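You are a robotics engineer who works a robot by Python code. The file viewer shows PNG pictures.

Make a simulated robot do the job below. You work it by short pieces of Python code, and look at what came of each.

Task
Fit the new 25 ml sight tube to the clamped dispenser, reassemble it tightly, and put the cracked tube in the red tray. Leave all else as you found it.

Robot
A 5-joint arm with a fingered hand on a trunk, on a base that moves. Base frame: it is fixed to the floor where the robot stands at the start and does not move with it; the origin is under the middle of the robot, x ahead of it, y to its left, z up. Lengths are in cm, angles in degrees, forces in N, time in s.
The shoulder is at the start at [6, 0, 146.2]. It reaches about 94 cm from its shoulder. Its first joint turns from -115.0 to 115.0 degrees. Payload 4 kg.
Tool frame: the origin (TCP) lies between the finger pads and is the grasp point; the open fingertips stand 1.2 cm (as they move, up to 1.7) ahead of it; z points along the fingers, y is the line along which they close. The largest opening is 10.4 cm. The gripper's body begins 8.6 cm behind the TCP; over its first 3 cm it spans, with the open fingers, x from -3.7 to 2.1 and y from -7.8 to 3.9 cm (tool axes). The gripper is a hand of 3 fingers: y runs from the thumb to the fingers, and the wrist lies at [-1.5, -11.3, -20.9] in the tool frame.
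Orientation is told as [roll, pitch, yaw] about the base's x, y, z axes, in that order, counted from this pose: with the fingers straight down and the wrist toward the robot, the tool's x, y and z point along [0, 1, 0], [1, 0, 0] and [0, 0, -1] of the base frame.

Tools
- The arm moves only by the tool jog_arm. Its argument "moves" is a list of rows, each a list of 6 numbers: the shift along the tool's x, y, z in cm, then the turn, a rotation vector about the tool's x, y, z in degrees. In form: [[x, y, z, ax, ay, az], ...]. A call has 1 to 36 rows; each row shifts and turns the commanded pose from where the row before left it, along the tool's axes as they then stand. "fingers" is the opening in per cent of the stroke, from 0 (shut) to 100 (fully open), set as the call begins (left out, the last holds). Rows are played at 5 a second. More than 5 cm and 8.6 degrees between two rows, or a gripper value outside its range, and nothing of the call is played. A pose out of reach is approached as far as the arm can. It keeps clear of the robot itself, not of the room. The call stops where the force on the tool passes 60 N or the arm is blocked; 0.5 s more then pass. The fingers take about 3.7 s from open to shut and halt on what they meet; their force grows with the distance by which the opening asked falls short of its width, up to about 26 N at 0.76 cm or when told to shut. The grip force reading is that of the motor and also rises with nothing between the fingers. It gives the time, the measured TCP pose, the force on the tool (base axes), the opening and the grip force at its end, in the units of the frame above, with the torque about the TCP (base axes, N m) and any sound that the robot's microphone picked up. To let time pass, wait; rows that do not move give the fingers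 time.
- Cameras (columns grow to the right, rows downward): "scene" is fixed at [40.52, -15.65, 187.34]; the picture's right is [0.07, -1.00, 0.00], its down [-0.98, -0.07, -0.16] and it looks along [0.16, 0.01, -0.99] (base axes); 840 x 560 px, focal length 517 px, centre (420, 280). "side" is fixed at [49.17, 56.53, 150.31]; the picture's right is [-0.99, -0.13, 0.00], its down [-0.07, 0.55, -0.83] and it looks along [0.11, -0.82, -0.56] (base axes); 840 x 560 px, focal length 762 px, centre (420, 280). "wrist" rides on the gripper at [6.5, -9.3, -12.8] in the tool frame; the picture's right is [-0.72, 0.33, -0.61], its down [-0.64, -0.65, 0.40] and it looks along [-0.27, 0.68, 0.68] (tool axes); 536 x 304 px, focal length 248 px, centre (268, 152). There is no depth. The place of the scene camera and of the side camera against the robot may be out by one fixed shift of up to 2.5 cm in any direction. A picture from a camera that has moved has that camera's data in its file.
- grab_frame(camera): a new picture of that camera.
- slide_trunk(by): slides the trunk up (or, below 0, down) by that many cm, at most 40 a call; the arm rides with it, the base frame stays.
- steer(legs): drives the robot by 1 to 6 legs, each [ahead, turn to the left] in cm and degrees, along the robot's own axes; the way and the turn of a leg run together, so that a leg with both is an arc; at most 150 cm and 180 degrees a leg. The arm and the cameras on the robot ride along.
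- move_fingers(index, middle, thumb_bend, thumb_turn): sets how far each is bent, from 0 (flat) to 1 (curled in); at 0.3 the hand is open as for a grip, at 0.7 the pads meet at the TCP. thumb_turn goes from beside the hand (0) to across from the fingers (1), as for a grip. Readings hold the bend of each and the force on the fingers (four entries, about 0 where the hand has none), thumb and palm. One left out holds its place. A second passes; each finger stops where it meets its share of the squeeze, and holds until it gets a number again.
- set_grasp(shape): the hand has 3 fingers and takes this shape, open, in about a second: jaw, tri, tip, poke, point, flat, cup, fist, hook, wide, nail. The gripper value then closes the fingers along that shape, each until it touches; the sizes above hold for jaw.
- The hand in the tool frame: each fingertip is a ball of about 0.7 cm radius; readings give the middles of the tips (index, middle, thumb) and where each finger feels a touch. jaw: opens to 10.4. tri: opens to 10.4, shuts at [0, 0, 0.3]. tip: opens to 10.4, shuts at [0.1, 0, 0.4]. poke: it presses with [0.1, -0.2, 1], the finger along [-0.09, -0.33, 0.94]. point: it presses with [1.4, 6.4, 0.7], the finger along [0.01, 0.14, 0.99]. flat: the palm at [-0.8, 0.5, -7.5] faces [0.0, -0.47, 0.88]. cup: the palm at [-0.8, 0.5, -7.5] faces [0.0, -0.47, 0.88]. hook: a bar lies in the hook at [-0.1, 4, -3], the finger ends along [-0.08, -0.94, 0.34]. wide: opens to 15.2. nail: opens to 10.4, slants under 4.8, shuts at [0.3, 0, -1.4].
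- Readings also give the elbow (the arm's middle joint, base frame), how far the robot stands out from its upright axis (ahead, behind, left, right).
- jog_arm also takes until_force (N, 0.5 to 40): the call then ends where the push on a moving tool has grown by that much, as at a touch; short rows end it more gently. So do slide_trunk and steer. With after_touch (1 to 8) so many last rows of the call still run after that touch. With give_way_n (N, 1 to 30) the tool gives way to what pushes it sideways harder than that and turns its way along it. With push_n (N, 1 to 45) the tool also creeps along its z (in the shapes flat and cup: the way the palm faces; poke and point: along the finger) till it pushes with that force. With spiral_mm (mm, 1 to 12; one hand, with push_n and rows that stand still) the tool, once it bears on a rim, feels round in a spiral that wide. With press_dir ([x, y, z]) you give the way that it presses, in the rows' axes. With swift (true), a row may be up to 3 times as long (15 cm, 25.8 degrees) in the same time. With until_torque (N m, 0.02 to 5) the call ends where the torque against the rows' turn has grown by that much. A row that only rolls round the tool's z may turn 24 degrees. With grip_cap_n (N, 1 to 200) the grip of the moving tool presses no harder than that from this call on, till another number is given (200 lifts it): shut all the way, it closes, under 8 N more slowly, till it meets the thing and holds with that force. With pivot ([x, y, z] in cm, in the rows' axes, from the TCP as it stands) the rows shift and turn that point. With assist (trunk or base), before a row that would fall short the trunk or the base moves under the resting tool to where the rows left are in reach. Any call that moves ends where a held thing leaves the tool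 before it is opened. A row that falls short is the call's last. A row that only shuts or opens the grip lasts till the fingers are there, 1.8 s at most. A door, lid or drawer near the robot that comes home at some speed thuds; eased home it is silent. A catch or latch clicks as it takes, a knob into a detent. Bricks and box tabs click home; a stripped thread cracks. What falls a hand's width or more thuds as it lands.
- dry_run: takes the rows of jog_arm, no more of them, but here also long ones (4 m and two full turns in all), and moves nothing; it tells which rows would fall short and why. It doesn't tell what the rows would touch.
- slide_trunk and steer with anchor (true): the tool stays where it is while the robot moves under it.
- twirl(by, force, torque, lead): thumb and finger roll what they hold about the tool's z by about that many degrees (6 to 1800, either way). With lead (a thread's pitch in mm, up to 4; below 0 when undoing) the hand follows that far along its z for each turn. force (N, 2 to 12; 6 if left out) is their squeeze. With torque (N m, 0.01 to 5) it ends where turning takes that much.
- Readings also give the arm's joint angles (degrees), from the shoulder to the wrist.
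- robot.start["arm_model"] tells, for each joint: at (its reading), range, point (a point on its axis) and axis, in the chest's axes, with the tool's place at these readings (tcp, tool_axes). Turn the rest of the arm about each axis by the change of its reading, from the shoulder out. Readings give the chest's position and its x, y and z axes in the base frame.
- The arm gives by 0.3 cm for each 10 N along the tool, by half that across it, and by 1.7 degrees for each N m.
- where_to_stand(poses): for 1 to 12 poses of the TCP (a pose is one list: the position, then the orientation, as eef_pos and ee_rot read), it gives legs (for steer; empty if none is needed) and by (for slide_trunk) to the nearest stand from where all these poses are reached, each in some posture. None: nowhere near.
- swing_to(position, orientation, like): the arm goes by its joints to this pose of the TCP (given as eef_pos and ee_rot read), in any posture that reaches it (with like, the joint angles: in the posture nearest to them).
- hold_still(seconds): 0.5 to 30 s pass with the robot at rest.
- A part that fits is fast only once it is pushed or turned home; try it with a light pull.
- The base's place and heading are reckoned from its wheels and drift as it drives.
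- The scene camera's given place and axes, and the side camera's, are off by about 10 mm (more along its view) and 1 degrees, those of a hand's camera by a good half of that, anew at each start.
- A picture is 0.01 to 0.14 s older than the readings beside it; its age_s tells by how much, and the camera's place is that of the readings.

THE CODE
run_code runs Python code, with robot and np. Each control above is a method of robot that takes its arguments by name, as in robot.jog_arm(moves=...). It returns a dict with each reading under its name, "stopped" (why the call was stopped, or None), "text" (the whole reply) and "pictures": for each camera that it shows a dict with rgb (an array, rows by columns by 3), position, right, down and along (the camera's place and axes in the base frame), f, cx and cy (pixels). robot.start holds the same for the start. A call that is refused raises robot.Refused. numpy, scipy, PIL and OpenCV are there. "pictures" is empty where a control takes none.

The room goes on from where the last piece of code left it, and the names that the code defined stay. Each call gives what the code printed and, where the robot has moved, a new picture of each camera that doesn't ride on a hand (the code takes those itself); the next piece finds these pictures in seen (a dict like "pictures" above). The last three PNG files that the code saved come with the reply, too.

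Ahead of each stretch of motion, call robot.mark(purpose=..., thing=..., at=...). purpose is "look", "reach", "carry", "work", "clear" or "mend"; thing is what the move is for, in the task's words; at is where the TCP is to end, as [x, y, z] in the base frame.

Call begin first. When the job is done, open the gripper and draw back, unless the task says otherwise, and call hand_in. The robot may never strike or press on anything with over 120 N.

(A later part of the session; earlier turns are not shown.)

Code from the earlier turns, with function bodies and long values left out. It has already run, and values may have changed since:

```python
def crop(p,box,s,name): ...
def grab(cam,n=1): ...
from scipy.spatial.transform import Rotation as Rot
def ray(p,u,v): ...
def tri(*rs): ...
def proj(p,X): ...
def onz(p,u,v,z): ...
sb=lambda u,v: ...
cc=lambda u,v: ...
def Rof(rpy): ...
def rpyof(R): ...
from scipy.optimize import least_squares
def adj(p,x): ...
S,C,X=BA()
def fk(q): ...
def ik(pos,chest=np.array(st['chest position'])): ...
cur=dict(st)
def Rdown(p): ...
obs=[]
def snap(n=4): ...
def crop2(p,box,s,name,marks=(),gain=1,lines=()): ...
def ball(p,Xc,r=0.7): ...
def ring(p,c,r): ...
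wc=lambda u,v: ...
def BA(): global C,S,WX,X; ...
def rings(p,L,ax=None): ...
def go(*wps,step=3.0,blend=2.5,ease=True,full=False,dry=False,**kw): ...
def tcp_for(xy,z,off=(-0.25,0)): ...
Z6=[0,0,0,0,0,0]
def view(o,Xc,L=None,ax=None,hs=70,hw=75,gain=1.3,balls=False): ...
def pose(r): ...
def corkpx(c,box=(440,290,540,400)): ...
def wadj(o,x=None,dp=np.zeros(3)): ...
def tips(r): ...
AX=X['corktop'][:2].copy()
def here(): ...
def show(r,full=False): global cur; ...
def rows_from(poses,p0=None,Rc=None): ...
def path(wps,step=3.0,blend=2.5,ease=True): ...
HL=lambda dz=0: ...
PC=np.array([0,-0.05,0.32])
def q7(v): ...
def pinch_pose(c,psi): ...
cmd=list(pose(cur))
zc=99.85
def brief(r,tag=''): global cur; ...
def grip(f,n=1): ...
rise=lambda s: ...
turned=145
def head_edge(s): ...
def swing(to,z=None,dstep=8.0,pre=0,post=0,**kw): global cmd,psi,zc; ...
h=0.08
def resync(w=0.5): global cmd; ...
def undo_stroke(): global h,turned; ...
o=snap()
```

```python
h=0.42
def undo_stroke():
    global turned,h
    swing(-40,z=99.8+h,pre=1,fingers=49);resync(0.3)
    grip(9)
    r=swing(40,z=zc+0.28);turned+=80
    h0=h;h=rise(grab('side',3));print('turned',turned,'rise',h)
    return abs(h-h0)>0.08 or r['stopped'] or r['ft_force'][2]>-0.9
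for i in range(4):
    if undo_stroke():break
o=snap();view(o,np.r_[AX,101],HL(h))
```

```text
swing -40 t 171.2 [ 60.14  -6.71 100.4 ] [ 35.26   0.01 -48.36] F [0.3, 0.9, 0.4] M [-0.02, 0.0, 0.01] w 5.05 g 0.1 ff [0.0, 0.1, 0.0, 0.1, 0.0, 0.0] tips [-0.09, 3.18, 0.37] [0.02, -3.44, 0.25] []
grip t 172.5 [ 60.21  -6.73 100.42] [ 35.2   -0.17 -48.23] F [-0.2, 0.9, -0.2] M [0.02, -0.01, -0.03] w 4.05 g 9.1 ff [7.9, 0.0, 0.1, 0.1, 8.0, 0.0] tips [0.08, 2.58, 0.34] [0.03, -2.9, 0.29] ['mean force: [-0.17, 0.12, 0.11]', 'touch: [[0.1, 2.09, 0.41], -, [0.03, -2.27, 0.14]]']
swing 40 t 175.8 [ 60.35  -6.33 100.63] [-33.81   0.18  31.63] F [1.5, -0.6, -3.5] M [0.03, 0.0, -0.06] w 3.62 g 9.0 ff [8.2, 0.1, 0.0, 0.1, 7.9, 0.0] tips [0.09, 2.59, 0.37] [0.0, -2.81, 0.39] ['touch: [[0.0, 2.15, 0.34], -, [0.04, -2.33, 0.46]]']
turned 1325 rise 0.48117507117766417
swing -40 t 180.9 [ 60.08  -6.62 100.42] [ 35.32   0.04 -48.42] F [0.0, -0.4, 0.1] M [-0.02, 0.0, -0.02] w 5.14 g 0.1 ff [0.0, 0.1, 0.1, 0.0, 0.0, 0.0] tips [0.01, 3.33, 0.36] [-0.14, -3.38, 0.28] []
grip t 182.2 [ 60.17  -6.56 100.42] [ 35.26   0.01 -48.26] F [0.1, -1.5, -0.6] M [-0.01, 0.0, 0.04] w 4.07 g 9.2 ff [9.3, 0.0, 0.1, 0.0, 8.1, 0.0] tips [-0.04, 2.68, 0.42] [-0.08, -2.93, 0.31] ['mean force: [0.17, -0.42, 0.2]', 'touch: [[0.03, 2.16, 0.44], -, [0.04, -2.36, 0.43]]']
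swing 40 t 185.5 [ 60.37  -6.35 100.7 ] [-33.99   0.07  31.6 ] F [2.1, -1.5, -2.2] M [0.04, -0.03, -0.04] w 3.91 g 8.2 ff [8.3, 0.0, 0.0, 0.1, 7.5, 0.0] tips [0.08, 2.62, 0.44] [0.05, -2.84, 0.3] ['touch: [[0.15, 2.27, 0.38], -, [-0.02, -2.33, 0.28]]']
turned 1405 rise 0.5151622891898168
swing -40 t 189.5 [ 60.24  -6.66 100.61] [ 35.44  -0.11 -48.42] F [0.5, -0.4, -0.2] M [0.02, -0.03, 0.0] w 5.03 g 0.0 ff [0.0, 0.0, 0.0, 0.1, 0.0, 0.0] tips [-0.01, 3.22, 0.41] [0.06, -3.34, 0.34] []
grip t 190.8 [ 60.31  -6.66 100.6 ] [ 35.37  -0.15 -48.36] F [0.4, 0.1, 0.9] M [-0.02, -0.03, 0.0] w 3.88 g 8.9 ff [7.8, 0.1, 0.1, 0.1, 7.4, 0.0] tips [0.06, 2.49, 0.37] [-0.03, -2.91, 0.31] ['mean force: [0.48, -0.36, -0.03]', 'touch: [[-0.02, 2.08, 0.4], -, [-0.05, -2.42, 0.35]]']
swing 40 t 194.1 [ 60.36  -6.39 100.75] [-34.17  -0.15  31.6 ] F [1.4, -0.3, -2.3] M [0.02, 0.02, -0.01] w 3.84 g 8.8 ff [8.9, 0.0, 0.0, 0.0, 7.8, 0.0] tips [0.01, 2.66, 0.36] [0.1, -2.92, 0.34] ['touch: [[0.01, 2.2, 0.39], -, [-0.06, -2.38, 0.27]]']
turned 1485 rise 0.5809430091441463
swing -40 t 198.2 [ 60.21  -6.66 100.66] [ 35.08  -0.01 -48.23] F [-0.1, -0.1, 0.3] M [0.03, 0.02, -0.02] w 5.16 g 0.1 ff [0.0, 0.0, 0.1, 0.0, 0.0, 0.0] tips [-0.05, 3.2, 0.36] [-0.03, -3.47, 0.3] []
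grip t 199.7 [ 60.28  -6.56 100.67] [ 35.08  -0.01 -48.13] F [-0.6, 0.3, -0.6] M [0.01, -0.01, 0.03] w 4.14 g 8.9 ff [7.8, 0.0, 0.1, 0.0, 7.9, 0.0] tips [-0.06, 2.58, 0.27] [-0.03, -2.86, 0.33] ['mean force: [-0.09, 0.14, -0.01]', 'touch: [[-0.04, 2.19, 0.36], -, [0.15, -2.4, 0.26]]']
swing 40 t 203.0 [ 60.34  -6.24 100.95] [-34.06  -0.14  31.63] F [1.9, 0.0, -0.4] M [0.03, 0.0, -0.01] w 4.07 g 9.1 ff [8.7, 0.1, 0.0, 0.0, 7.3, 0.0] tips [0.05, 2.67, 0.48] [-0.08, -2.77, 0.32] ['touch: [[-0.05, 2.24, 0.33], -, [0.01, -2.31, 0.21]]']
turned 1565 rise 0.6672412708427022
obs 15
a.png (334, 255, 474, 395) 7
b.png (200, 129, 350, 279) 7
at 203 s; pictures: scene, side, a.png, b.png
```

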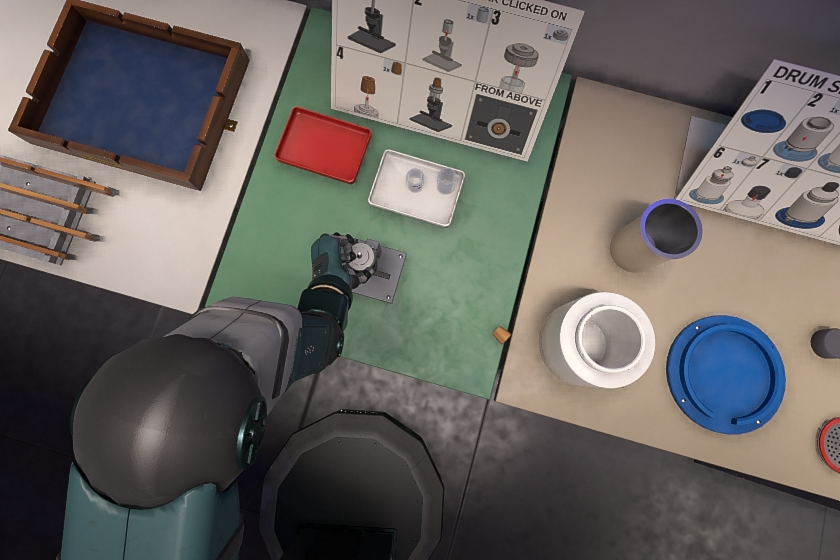

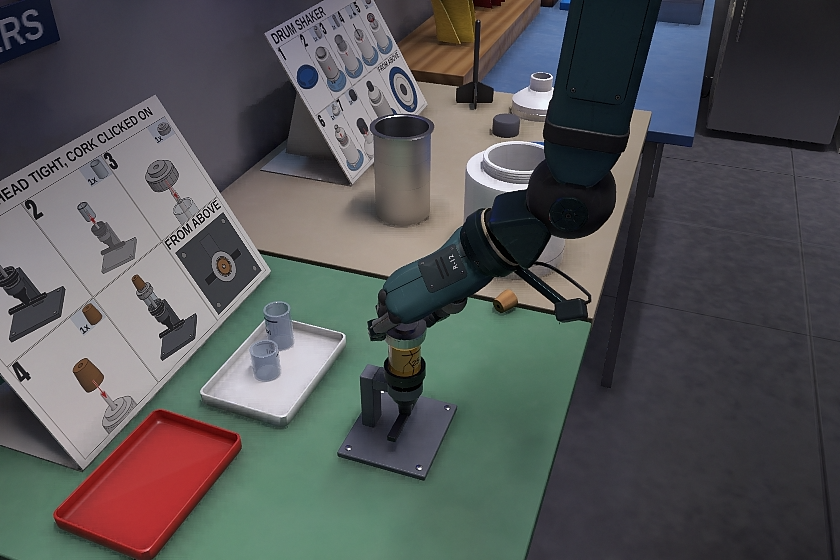

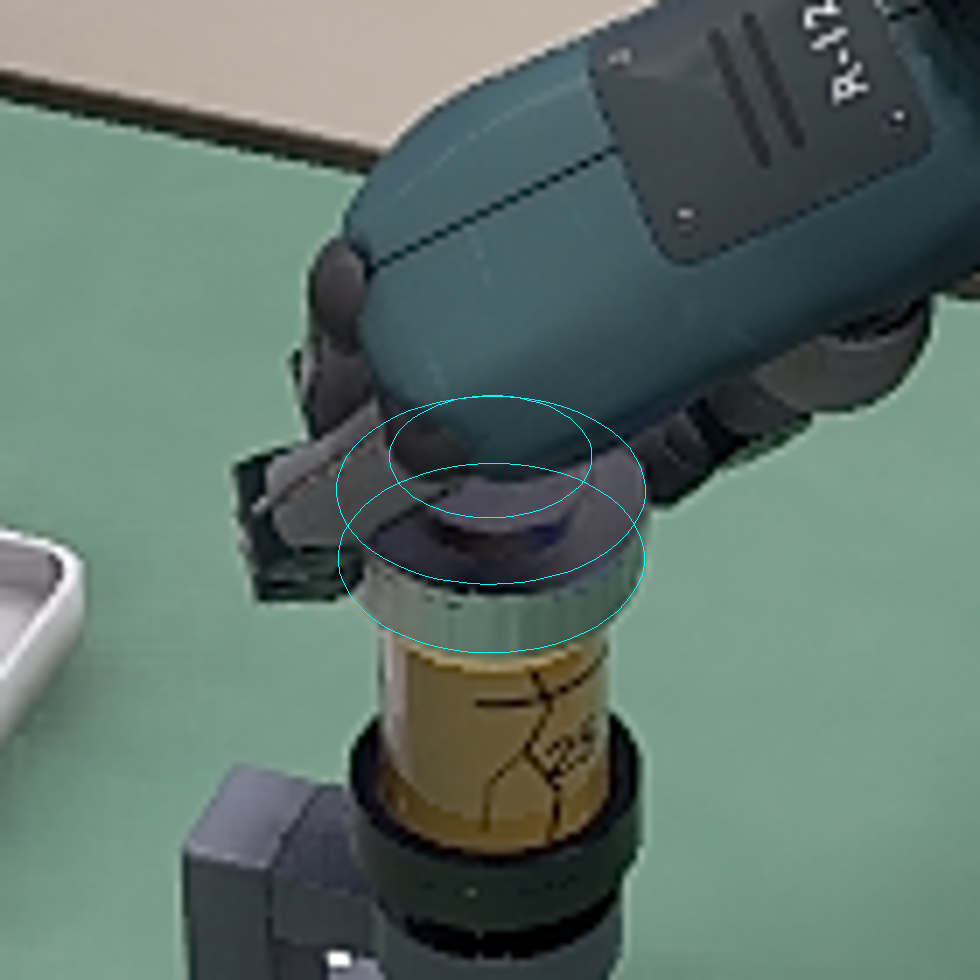

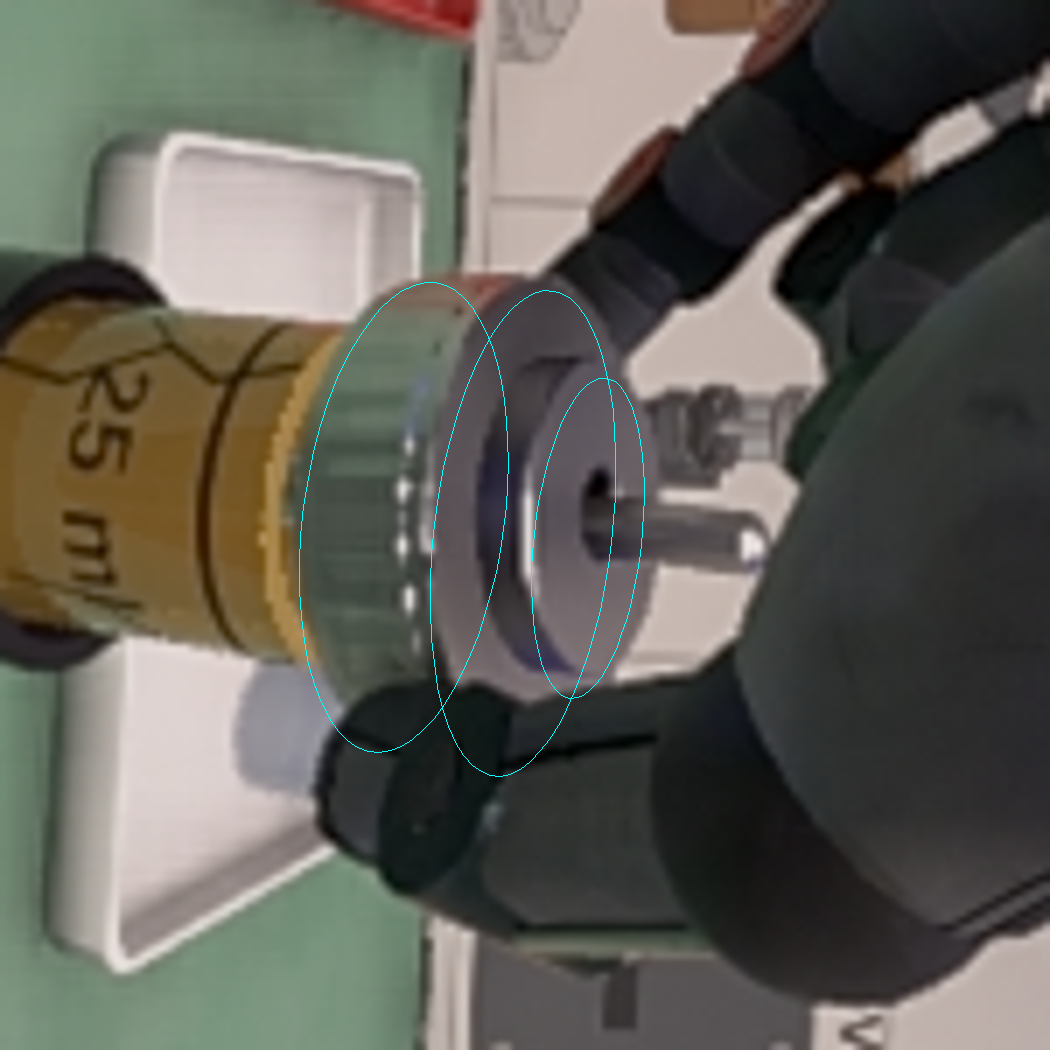

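```python
HS=np.array([63.,6.5])
robot.mark(purpose='carry',thing='dispenser head',at=[63,6.5,86.3])
P=[pinch_pose(np.r_[AX,z],a)[:2] for z,a in zip(np.linspace(zc,104.9,8)[1:],[38.5,37.7]+[37.5]*5)]
r=brief(robot.jog_arm(moves=rows_from(P,*cmd),until_force=6))
o=snap();view(o,np.r_[AX,103],HL((here()+pose(cur)[1]@PC)[2]-99.8))
for tg in [(60.25,-6.5,109+17),(60.25,-6.5,100+17),(79,-20.5,89+17),(83,3,89+17),(79,-20.5,108+17)]:
    print(tg,robot.dry_run(moves=rows_from([(np.array(tg),Rdown(tg))]))['text'])
print(onz(C,323,145,85.6))
```

```text
t 205.1 [ 60.4   -6.24 105.15] [-31.32  -0.14  29.42] F [1.4, -0.6, -0.2] M [0.02, -0.01, -0.01] w 4.04 g 8.5 ff [8.1, 0.0, 0.0, 0.1, 8.1, 0.1] tips [0.05, 2.67, 0.48] [0.04, -2.82, 0.34] ['touch: [[-0.04, 2.18, 0.38], -, [-0.03, -2.26, 0.2]]']
obs 16
a.png (334, 240, 474, 380) 7
b.png (171, 126, 321, 276) 7
(60.25, -6.5, 126) every row is in reach
fingertips at the last pose, as now bent (base frame): [[62.9, -7.1, 125.6], [59.9, -7.6, 131.8], [57.5, -6.3, 125.7]]
(60.25, -6.5, 117) every row is in reach
fingertips at the last pose, as now bent (base frame): [[62.9, -7.1, 116.6], [59.9, -7.6, 122.8], [57.4, -6.2, 116.7]]
(79, -20.5, 106) every row is in reach
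fingertips at the last pose, as now bent (base frame): [[81.4, -21.5, 105.4], [78.4, -21.5, 111.6], [76.2, -19.9, 105.6]]
(83, 3, 106) every row is in reach
fingertips at the last pose, as now bent (base frame): [[85.6, 2.8, 105.5], [82.8, 1.8, 111.7], [80.1, 2.7, 105.6]]
(79, -20.5, 125) every row is in reach
fingertips at the last pose, as now bent (base frame): [[81.5, -21.6, 124.4], [78.5, -21.6, 130.6], [76.2, -20.0, 124.6]]
[86.13  4.83 85.6 ]
at 205 s; pictures: scene, side, a.png, b.png
```

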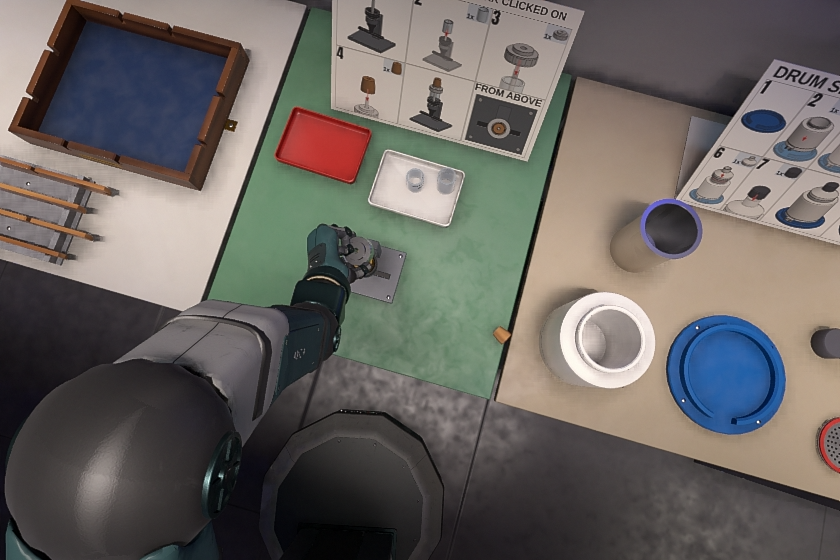

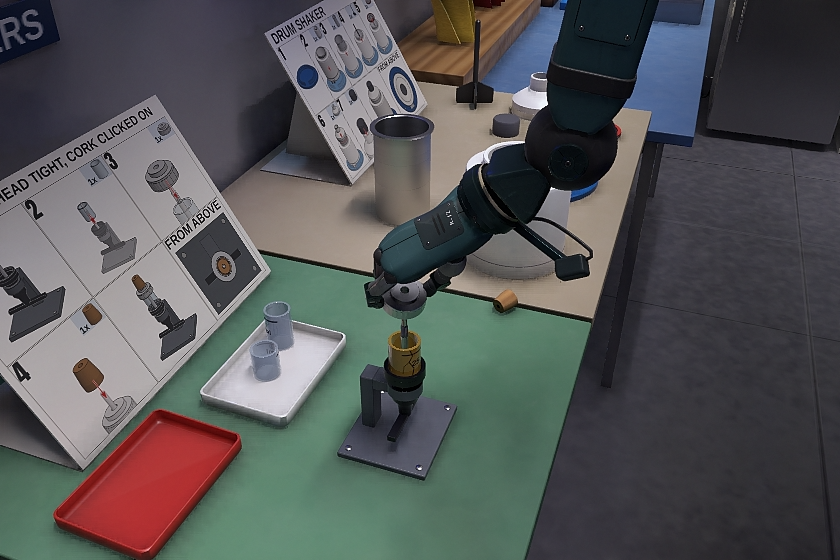

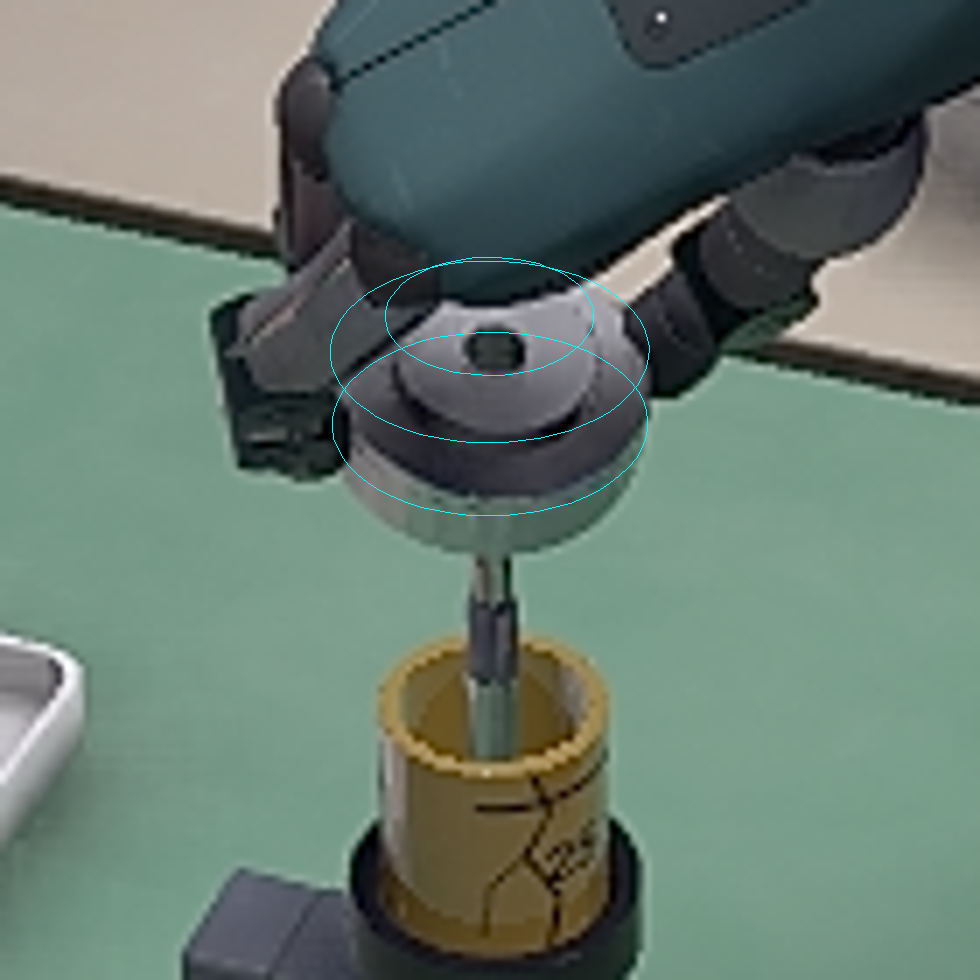

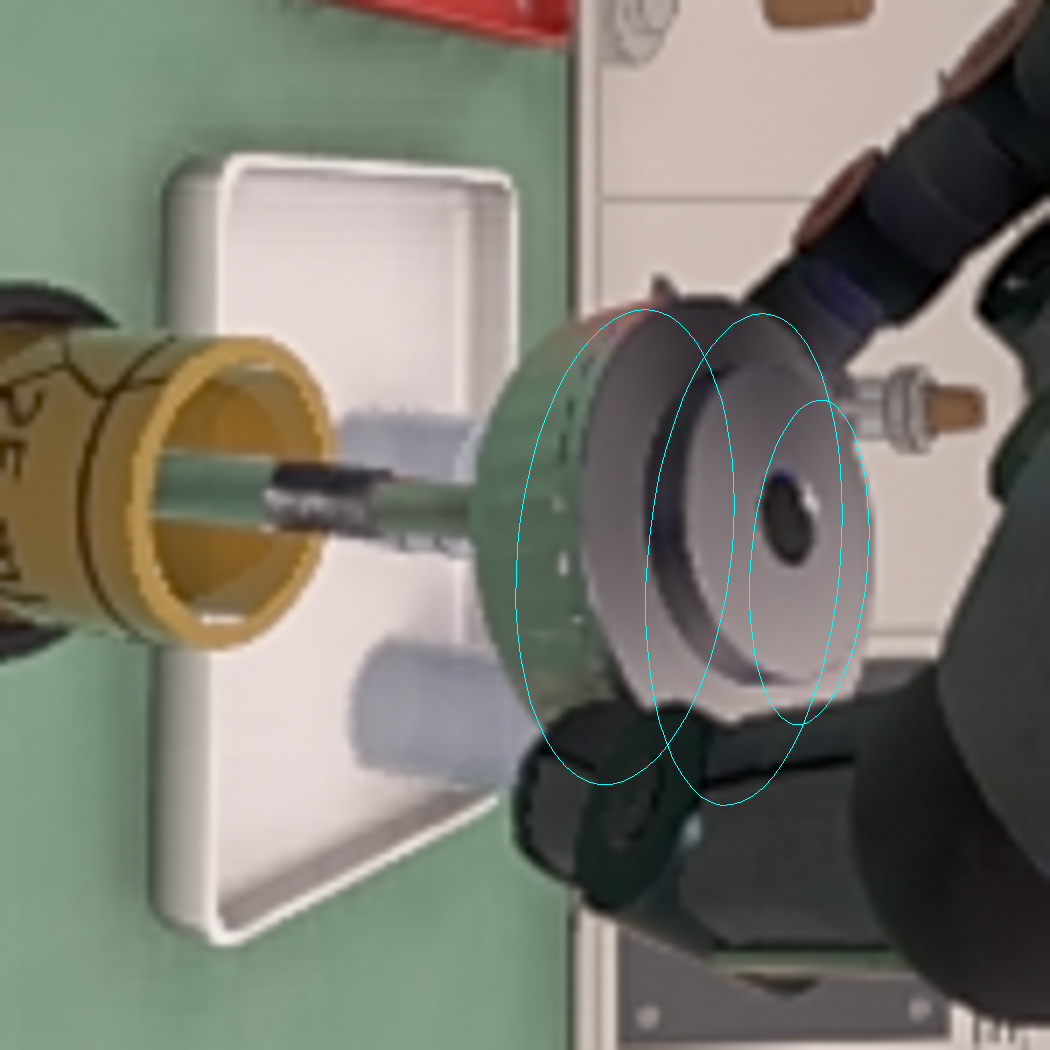

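```python
def circ3(c,n,r,N=90):
    n=np.array(n)/np.linalg.norm(n);a=np.cross(n,[1,0.01,0.02]);a/=np.linalg.norm(a);b=np.cross(n,a)
    t=np.linspace(0,2*np.pi,N)[:,None];return np.array(c)+r*(np.cos(t)*a+np.sin(t)*b)
def fitrev(data,c0,n0):
    n0=np.array(n0,float);n0/=np.linalg.norm(n0);a=np.cross(n0,[1,0.01,0.02]);a/=np.linalg.norm(a);b=np.cross(n0,a)
    def un(x):
        n=n0+x[3]*a+x[4]*b;return x[:3],n/np.linalg.norm(n)
    def f(x):
        c,n=un(x);out=[]
        for cam,dz,r,P in data:
            if r==0: out+=list(proj(cam,c+n*dz)-P[0]);continue
            Q=proj(cam,circ3(c+n*dz,n,r,200))
            for p in P:
                i=min(np.argmin(np.linalg.norm(Q-p,axis=1)),198);t=Q[i+1]-Q[i];t/=np.linalg.norm(t);d=np.array(p)-Q[i];out.append(t[0]*d[1]-t[1]*d[0])
        return np.array(out)
    o=least_squares(f,np.r_[c0,0,0],diff_step=None,x_scale=[1,1,1,.5,.5]);print('rms',np.sqrt(np.mean(o.fun**2)))
    return un(o.x)
def px(box,s): return lambda L:[np.array([box[0]+u/s,box[1]+v/s]) for u,v in L]
W=wadj(obs[16]);ps_=px((334,240),7);pw=px((171,126),7)
c,n=fitrev([(S,0,0,ps_([(494,352)])),(W,0,0,pw([(789,518)])),(S,0,1.5,ps_([(497,433),(395,360),(598,365)])),(S,-1.88,2.3,ps_([(495,553),(400,520),(600,512)])),(S,-.6,2.3,ps_([(495,498)])),
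 (W,0,1.5,pw([(685,510),(800,682),(765,362),(873,560)])),(W,-.6,2.3,pw([(582,510),(700,297)])),(W,-1.88,2.3,pw([(473,510),(510,370),(520,680)]))],[60.3,-6.3,105.8],[0,0.3,1])
p,R=pose(cur);print(c,n,'tool',R.T@(c-1.23*n-p),R.T@n)
crop2(seen['side'],(334,240,474,380),7,'a.png',gain=1.3,lines=[proj(S,circ3(c+n*dz,n,r)) for dz,r in((0,1.5),(-.6,2.3),(-1.88,2.3))])
```

```text
rms 0.5598203994357197
[ 60.11  -6.01 105.95] [-0.08  0.32  0.94] tool [ 0.15 -0.25  0.34] [-0.22  0.09 -0.97]
at 205 s; pictures: a.png
```

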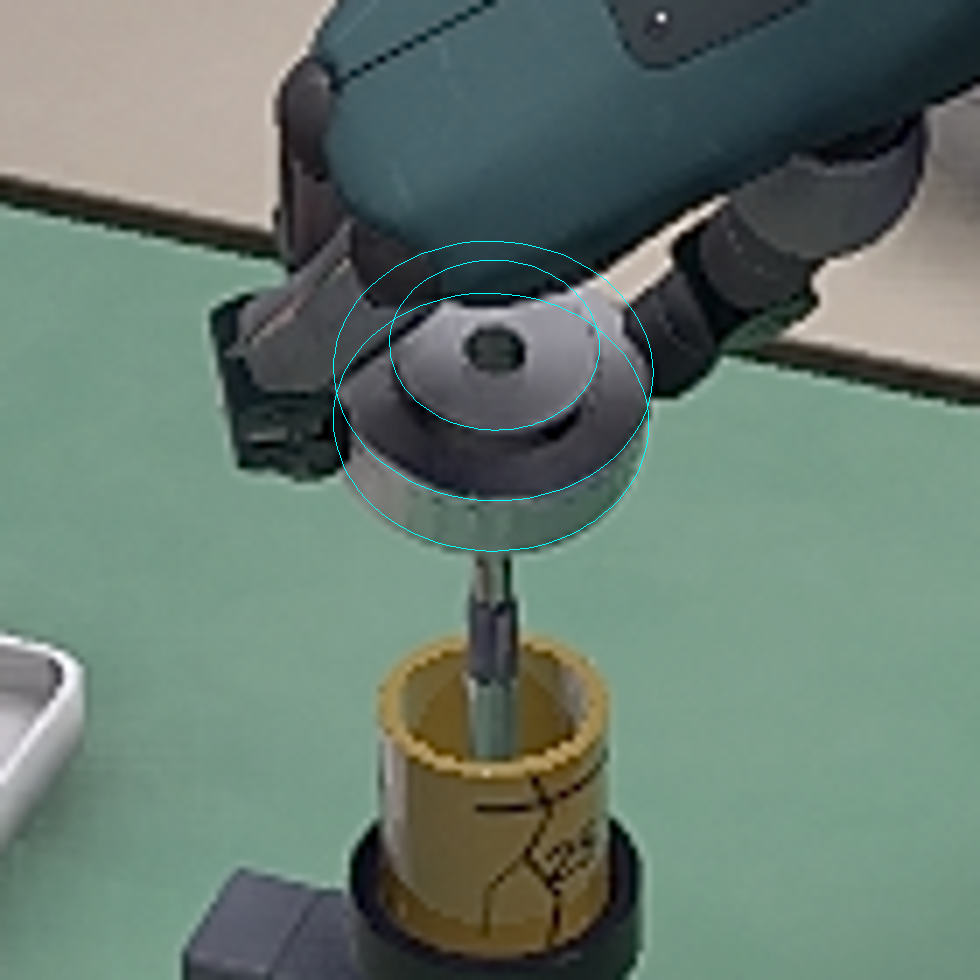

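```python
def ik_axis(ct,nt,cw,nw=(0,0,1),v0=None,ch=None):
    ch=np.array(cur['chest position']) if ch is None else ch
    nt=np.array(nt,float)/np.linalg.norm(nt);nw=np.array(nw,float)/np.linalg.norm(nw)
    if v0 is None: v0=np.array(cur['joint angles'])[[0,1,3,5,6]]
    def f(v):
        p,R=fk(q7(v));return np.r_[p+ch+R@np.array(ct)-cw,30*(R@nt-nw)]
    o=least_squares(f,v0);p,R=fk(q7(o.x));U,_,Vt=np.linalg.svd(R)
    if o.cost>1e-3: print('IK cost',o.cost)
    return p+ch,U@Vt,o.x
def carry(ct,nt,*wps,step=3.0,blend=2.5,ease=True,dry=False,frac=1.0,post=0,**kw):
    p0,R0_=pose(cur);off=R0_@np.array(ct);n0=R0_.T@[0,0,1];nt=np.array(nt)/np.linalg.norm(nt)
    pts_=[q+off for q in path([np.array(w,float)-off for w in wps],step,blend,ease)]
    P=[];v=None
    for i,q in enumerate(pts_):
        s=min(1,(i+1)/len(pts_)/frac);p,R,v=ik_axis(ct,n0+(nt-n0)*s,q,v0=v);P.append((p,R))
    rows=rows_from(P)+[Z6]*post
    if dry: print(v,np.linalg.norm(np.array(rows)[:,3:],axis=1).max(),robot.dry_run(moves=rows)['text']);return
    return brief(robot.jog_arm(moves=rows,**kw))
nt=[-0.22,0.06,-0.97]
carry(PC,nt,np.r_[AX+[0.3,2],105.6],np.r_[HS,104.8],step=2.5)
r=brief(robot.slide_trunk(by=-16.5));print(r['chest position'])
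o=snap();view(o,np.r_[HS,88],HL((here()+pose(cur)[1]@PC)[2]-99.8),ax=HS)
```

```text
t 207.0 [ 63.05   6.46 105.2 ] [-12.62  -3.31  21.2 ] F [-0.4, 0.5, -0.8] M [0.04, -0.01, -0.01] w 4.04 g 8.7 ff [8.1, 0.1, 0.1, 0.1, 8.2, 0.0] tips [0.05, 2.67, 0.48] [-0.03, -2.77, 0.37] ['touch: [[0.09, 2.22, 0.38], -, [-0.04, -2.27, 0.29]]']
 t 209.6 [62.92  6.41 88.8 ] [-12.54  -3.33  21.22] F [-0.2, -1.2, -0.1] M [0.03, 0.01, -0.02] w 3.93 g 9.0 ff [7.6, 0.0, 0.0, 0.0, 7.7, 0.0] tips [0.01, 2.65, 0.4] [0.03, -2.85, 0.37] ['touch: [[-0.02, 2.13, 0.42], -, [0.02, -2.29, 0.29]]']
[-0.06, -0.06, 127.93]
obs 17
a.png (288, 434, 428, 574) 7
b.png (190, 125, 340, 275) 7
at 210 s; pictures: scene, side, a.png, b.png
```

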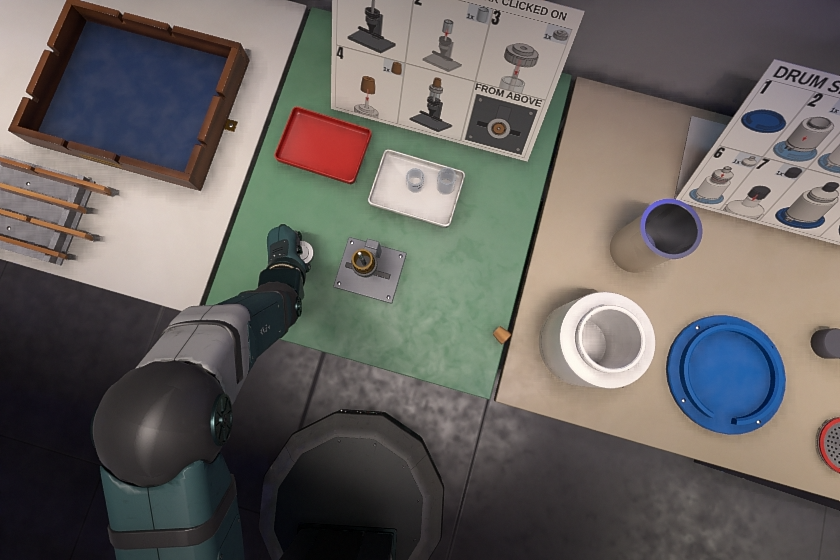

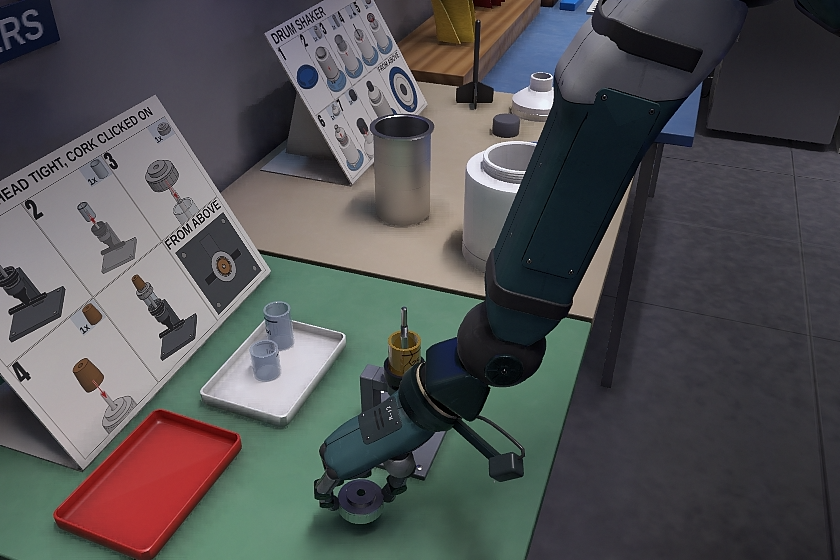

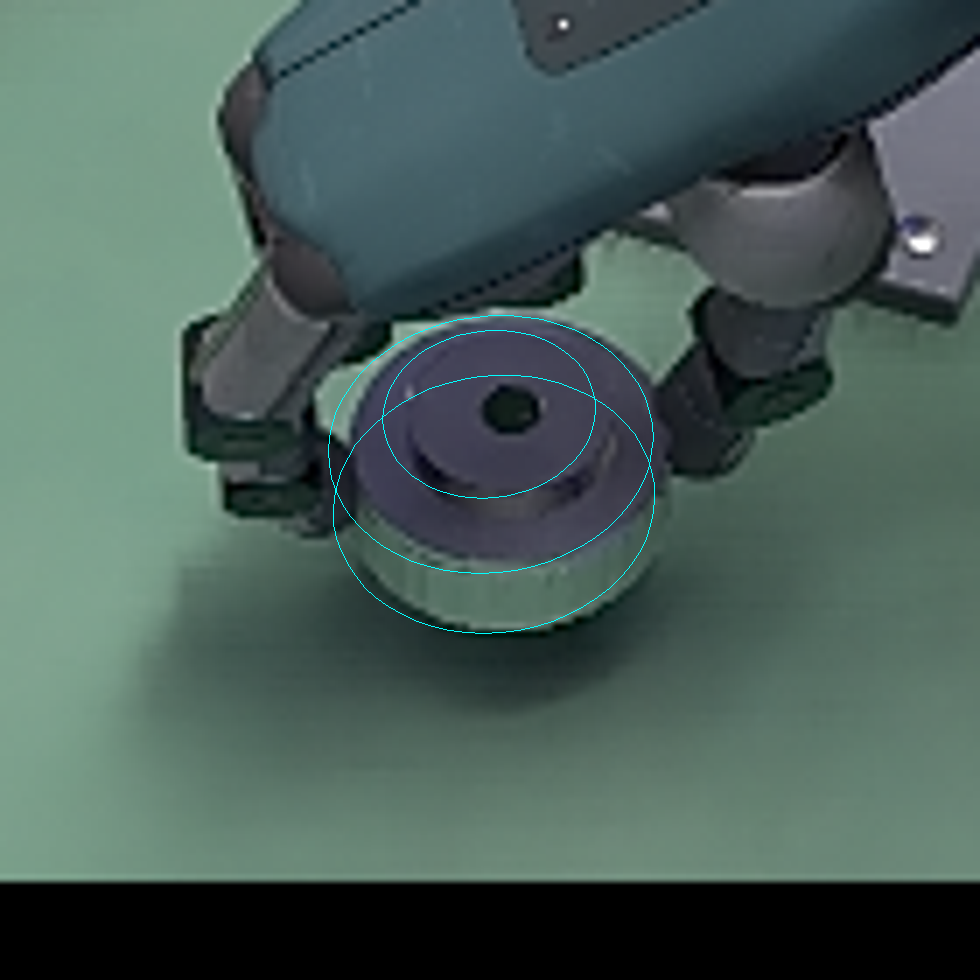

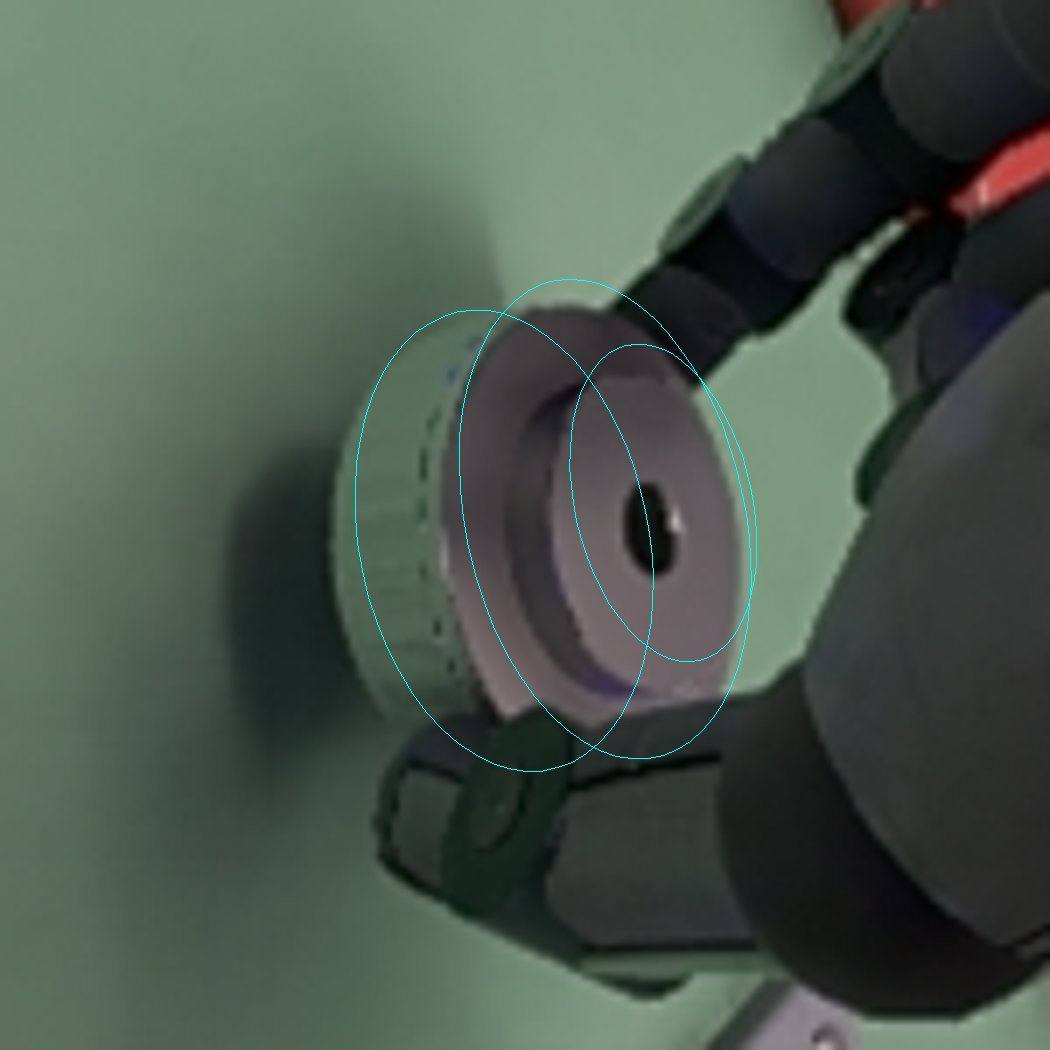

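```python
def shift(d,n,post=0,**kw):
    R=pose(cur)[1];row=[float(a) for a in R.T@(np.array(d,float)/n)]+[0,0,0]
    return brief(robot.jog_arm(moves=[row]*n+[Z6]*post,**kw))
r=shift([0,0,-3.2],11,until_force=2.5)
o=snap();view(o,np.r_[HS,86],HL((here()+pose(cur)[1]@PC)[2]-99.8),ax=HS-[0.3,0])
```

```text
t 212.0 [62.89  6.4  86.47] [-12.59  -3.22  21.3 ] F [-0.1, -0.4, 0.3] M [0.05, -0.04, -0.04] w 3.98 g 9.1 ff [8.1, 0.0, 0.0, 0.0, 8.4, 0.0] tips [0.01, 2.65, 0.4] [0.03, -2.85, 0.37] ['touch: [[-0.01, 2.2, 0.35], -, [0.09, -2.37, 0.29]]', "stopped in row 10: the force on the tool changed by as much as was asked; the commanded pose now lies on the row's line, as far along as the tool got"]
obs 18
a.png (289, 447, 429, 587) 7
b.png (194, 124, 344, 274) 7
at 212 s; pictures: scene, side, a.png, b.png
```

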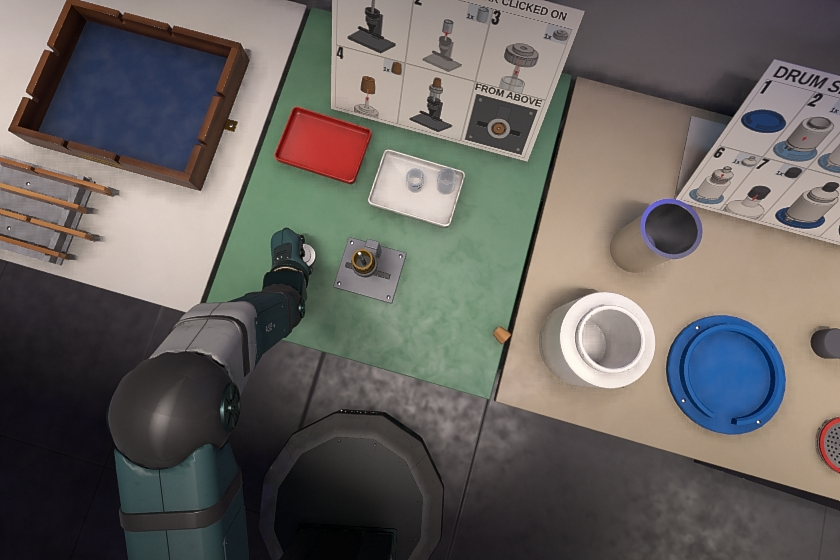

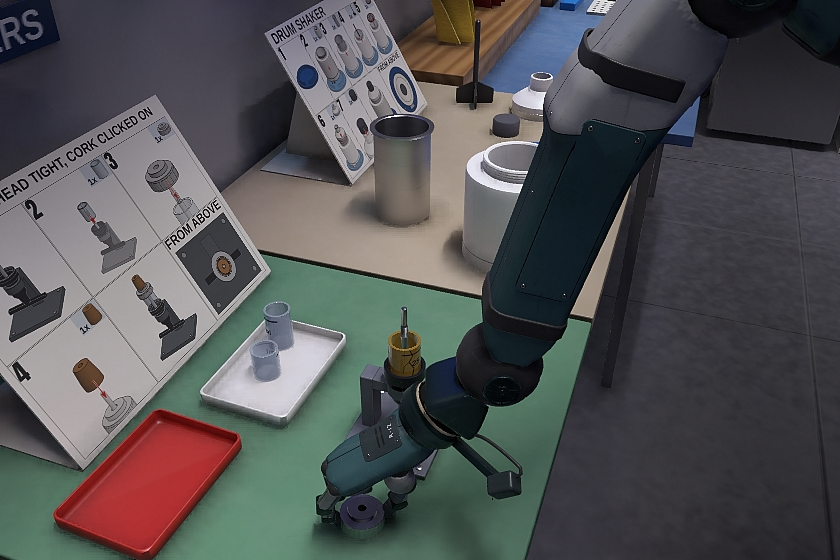

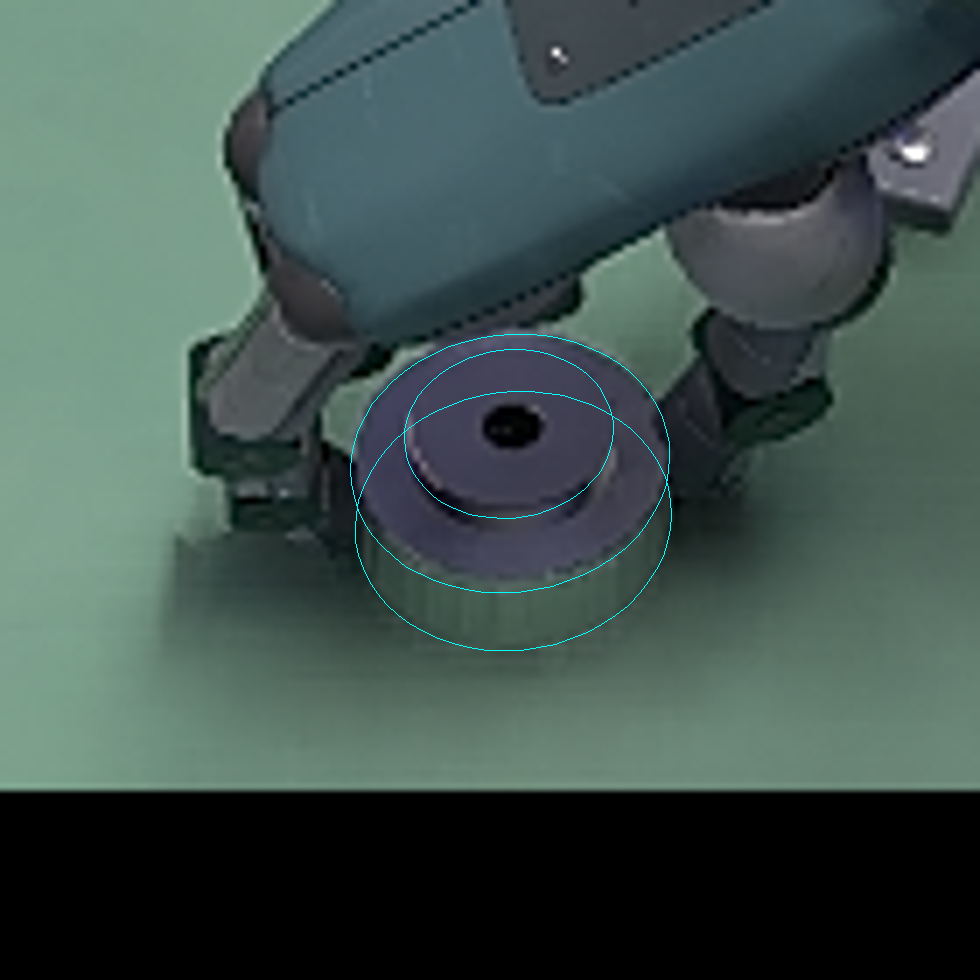

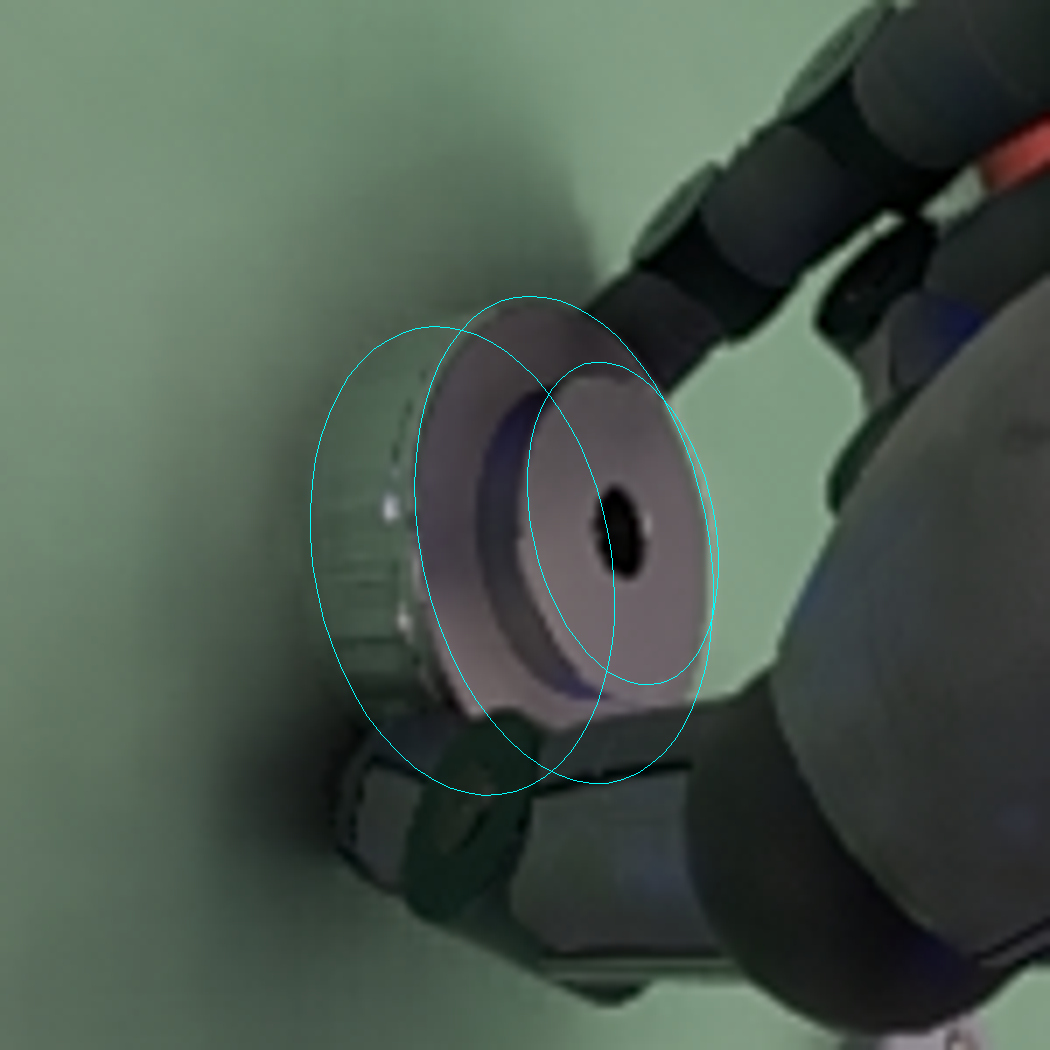

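```python
W=wadj(obs[16]);ps_=px((334,240),7);pw=px((171,126),7)
print('old tube top',tri(ray(S,*ps_([(494,707)])[0]),ray(W,*pw([(234,494)])[0])))
NT=np.array([np.sin(np.radians(12)),0,-np.cos(np.radians(12))])
robot.mark(purpose='clear',thing='dispenser head',at=[62.9,6.4,92])
brief(robot.jog_arm(moves=[Z6],fingers=54))
robot.mark(purpose='reach',thing='cracked tube',at=[60.3,-6.5,98.4])
carry(PC,NT,np.r_[62.8,6.3,106],np.r_[AX,106.5],np.r_[AX,101.5],step=3.2,blend=6,frac=0.7)
o=snap();view(o,np.r_[AX,100],[(98.95,1.75),(103.18,.3),(95.4,2.25)],balls=True)
```

```text
old tube top (array([60.22, -6.37, 99.1 ]), [np.float64(0.05323889208434976), np.float64(0.05323889208435805)])
 t 213.2 [62.92  6.4  86.5 ] [-12.61  -3.32  21.3 ] F [-0.3, 0.0, 0.6] M [0.0, 0.02, -0.01] w 5.64 g 0.1 ff [0.0, 0.1, 0.1, 0.2, 0.4, 0.0] tips [0.05, 3.45, 0.44] [-0.07, -3.58, 0.34] ['mean force: [0.06, 0.28, -0.28]', 'touch: [-, -, [0.26, -4.12, 1.18]]']
 t 216.6 [ 60.25  -6.61 101.82] [ 12.05   0.16 -25.14] F [0.8, 0.4, -0.3] M [0.01, 0.01, 0.05] w 5.69 g 0.0 ff [0.1, 0.0, 0.1, 0.0, 0.1, 0.0] tips [0.05, 3.45, 0.44] [0.04, -3.53, 0.32] []
obs 19
a.png (334, 263, 474, 403) 7
b.png (186, 134, 336, 284) 7
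at 217 s; pictures: scene, side, a.png, b.png
```

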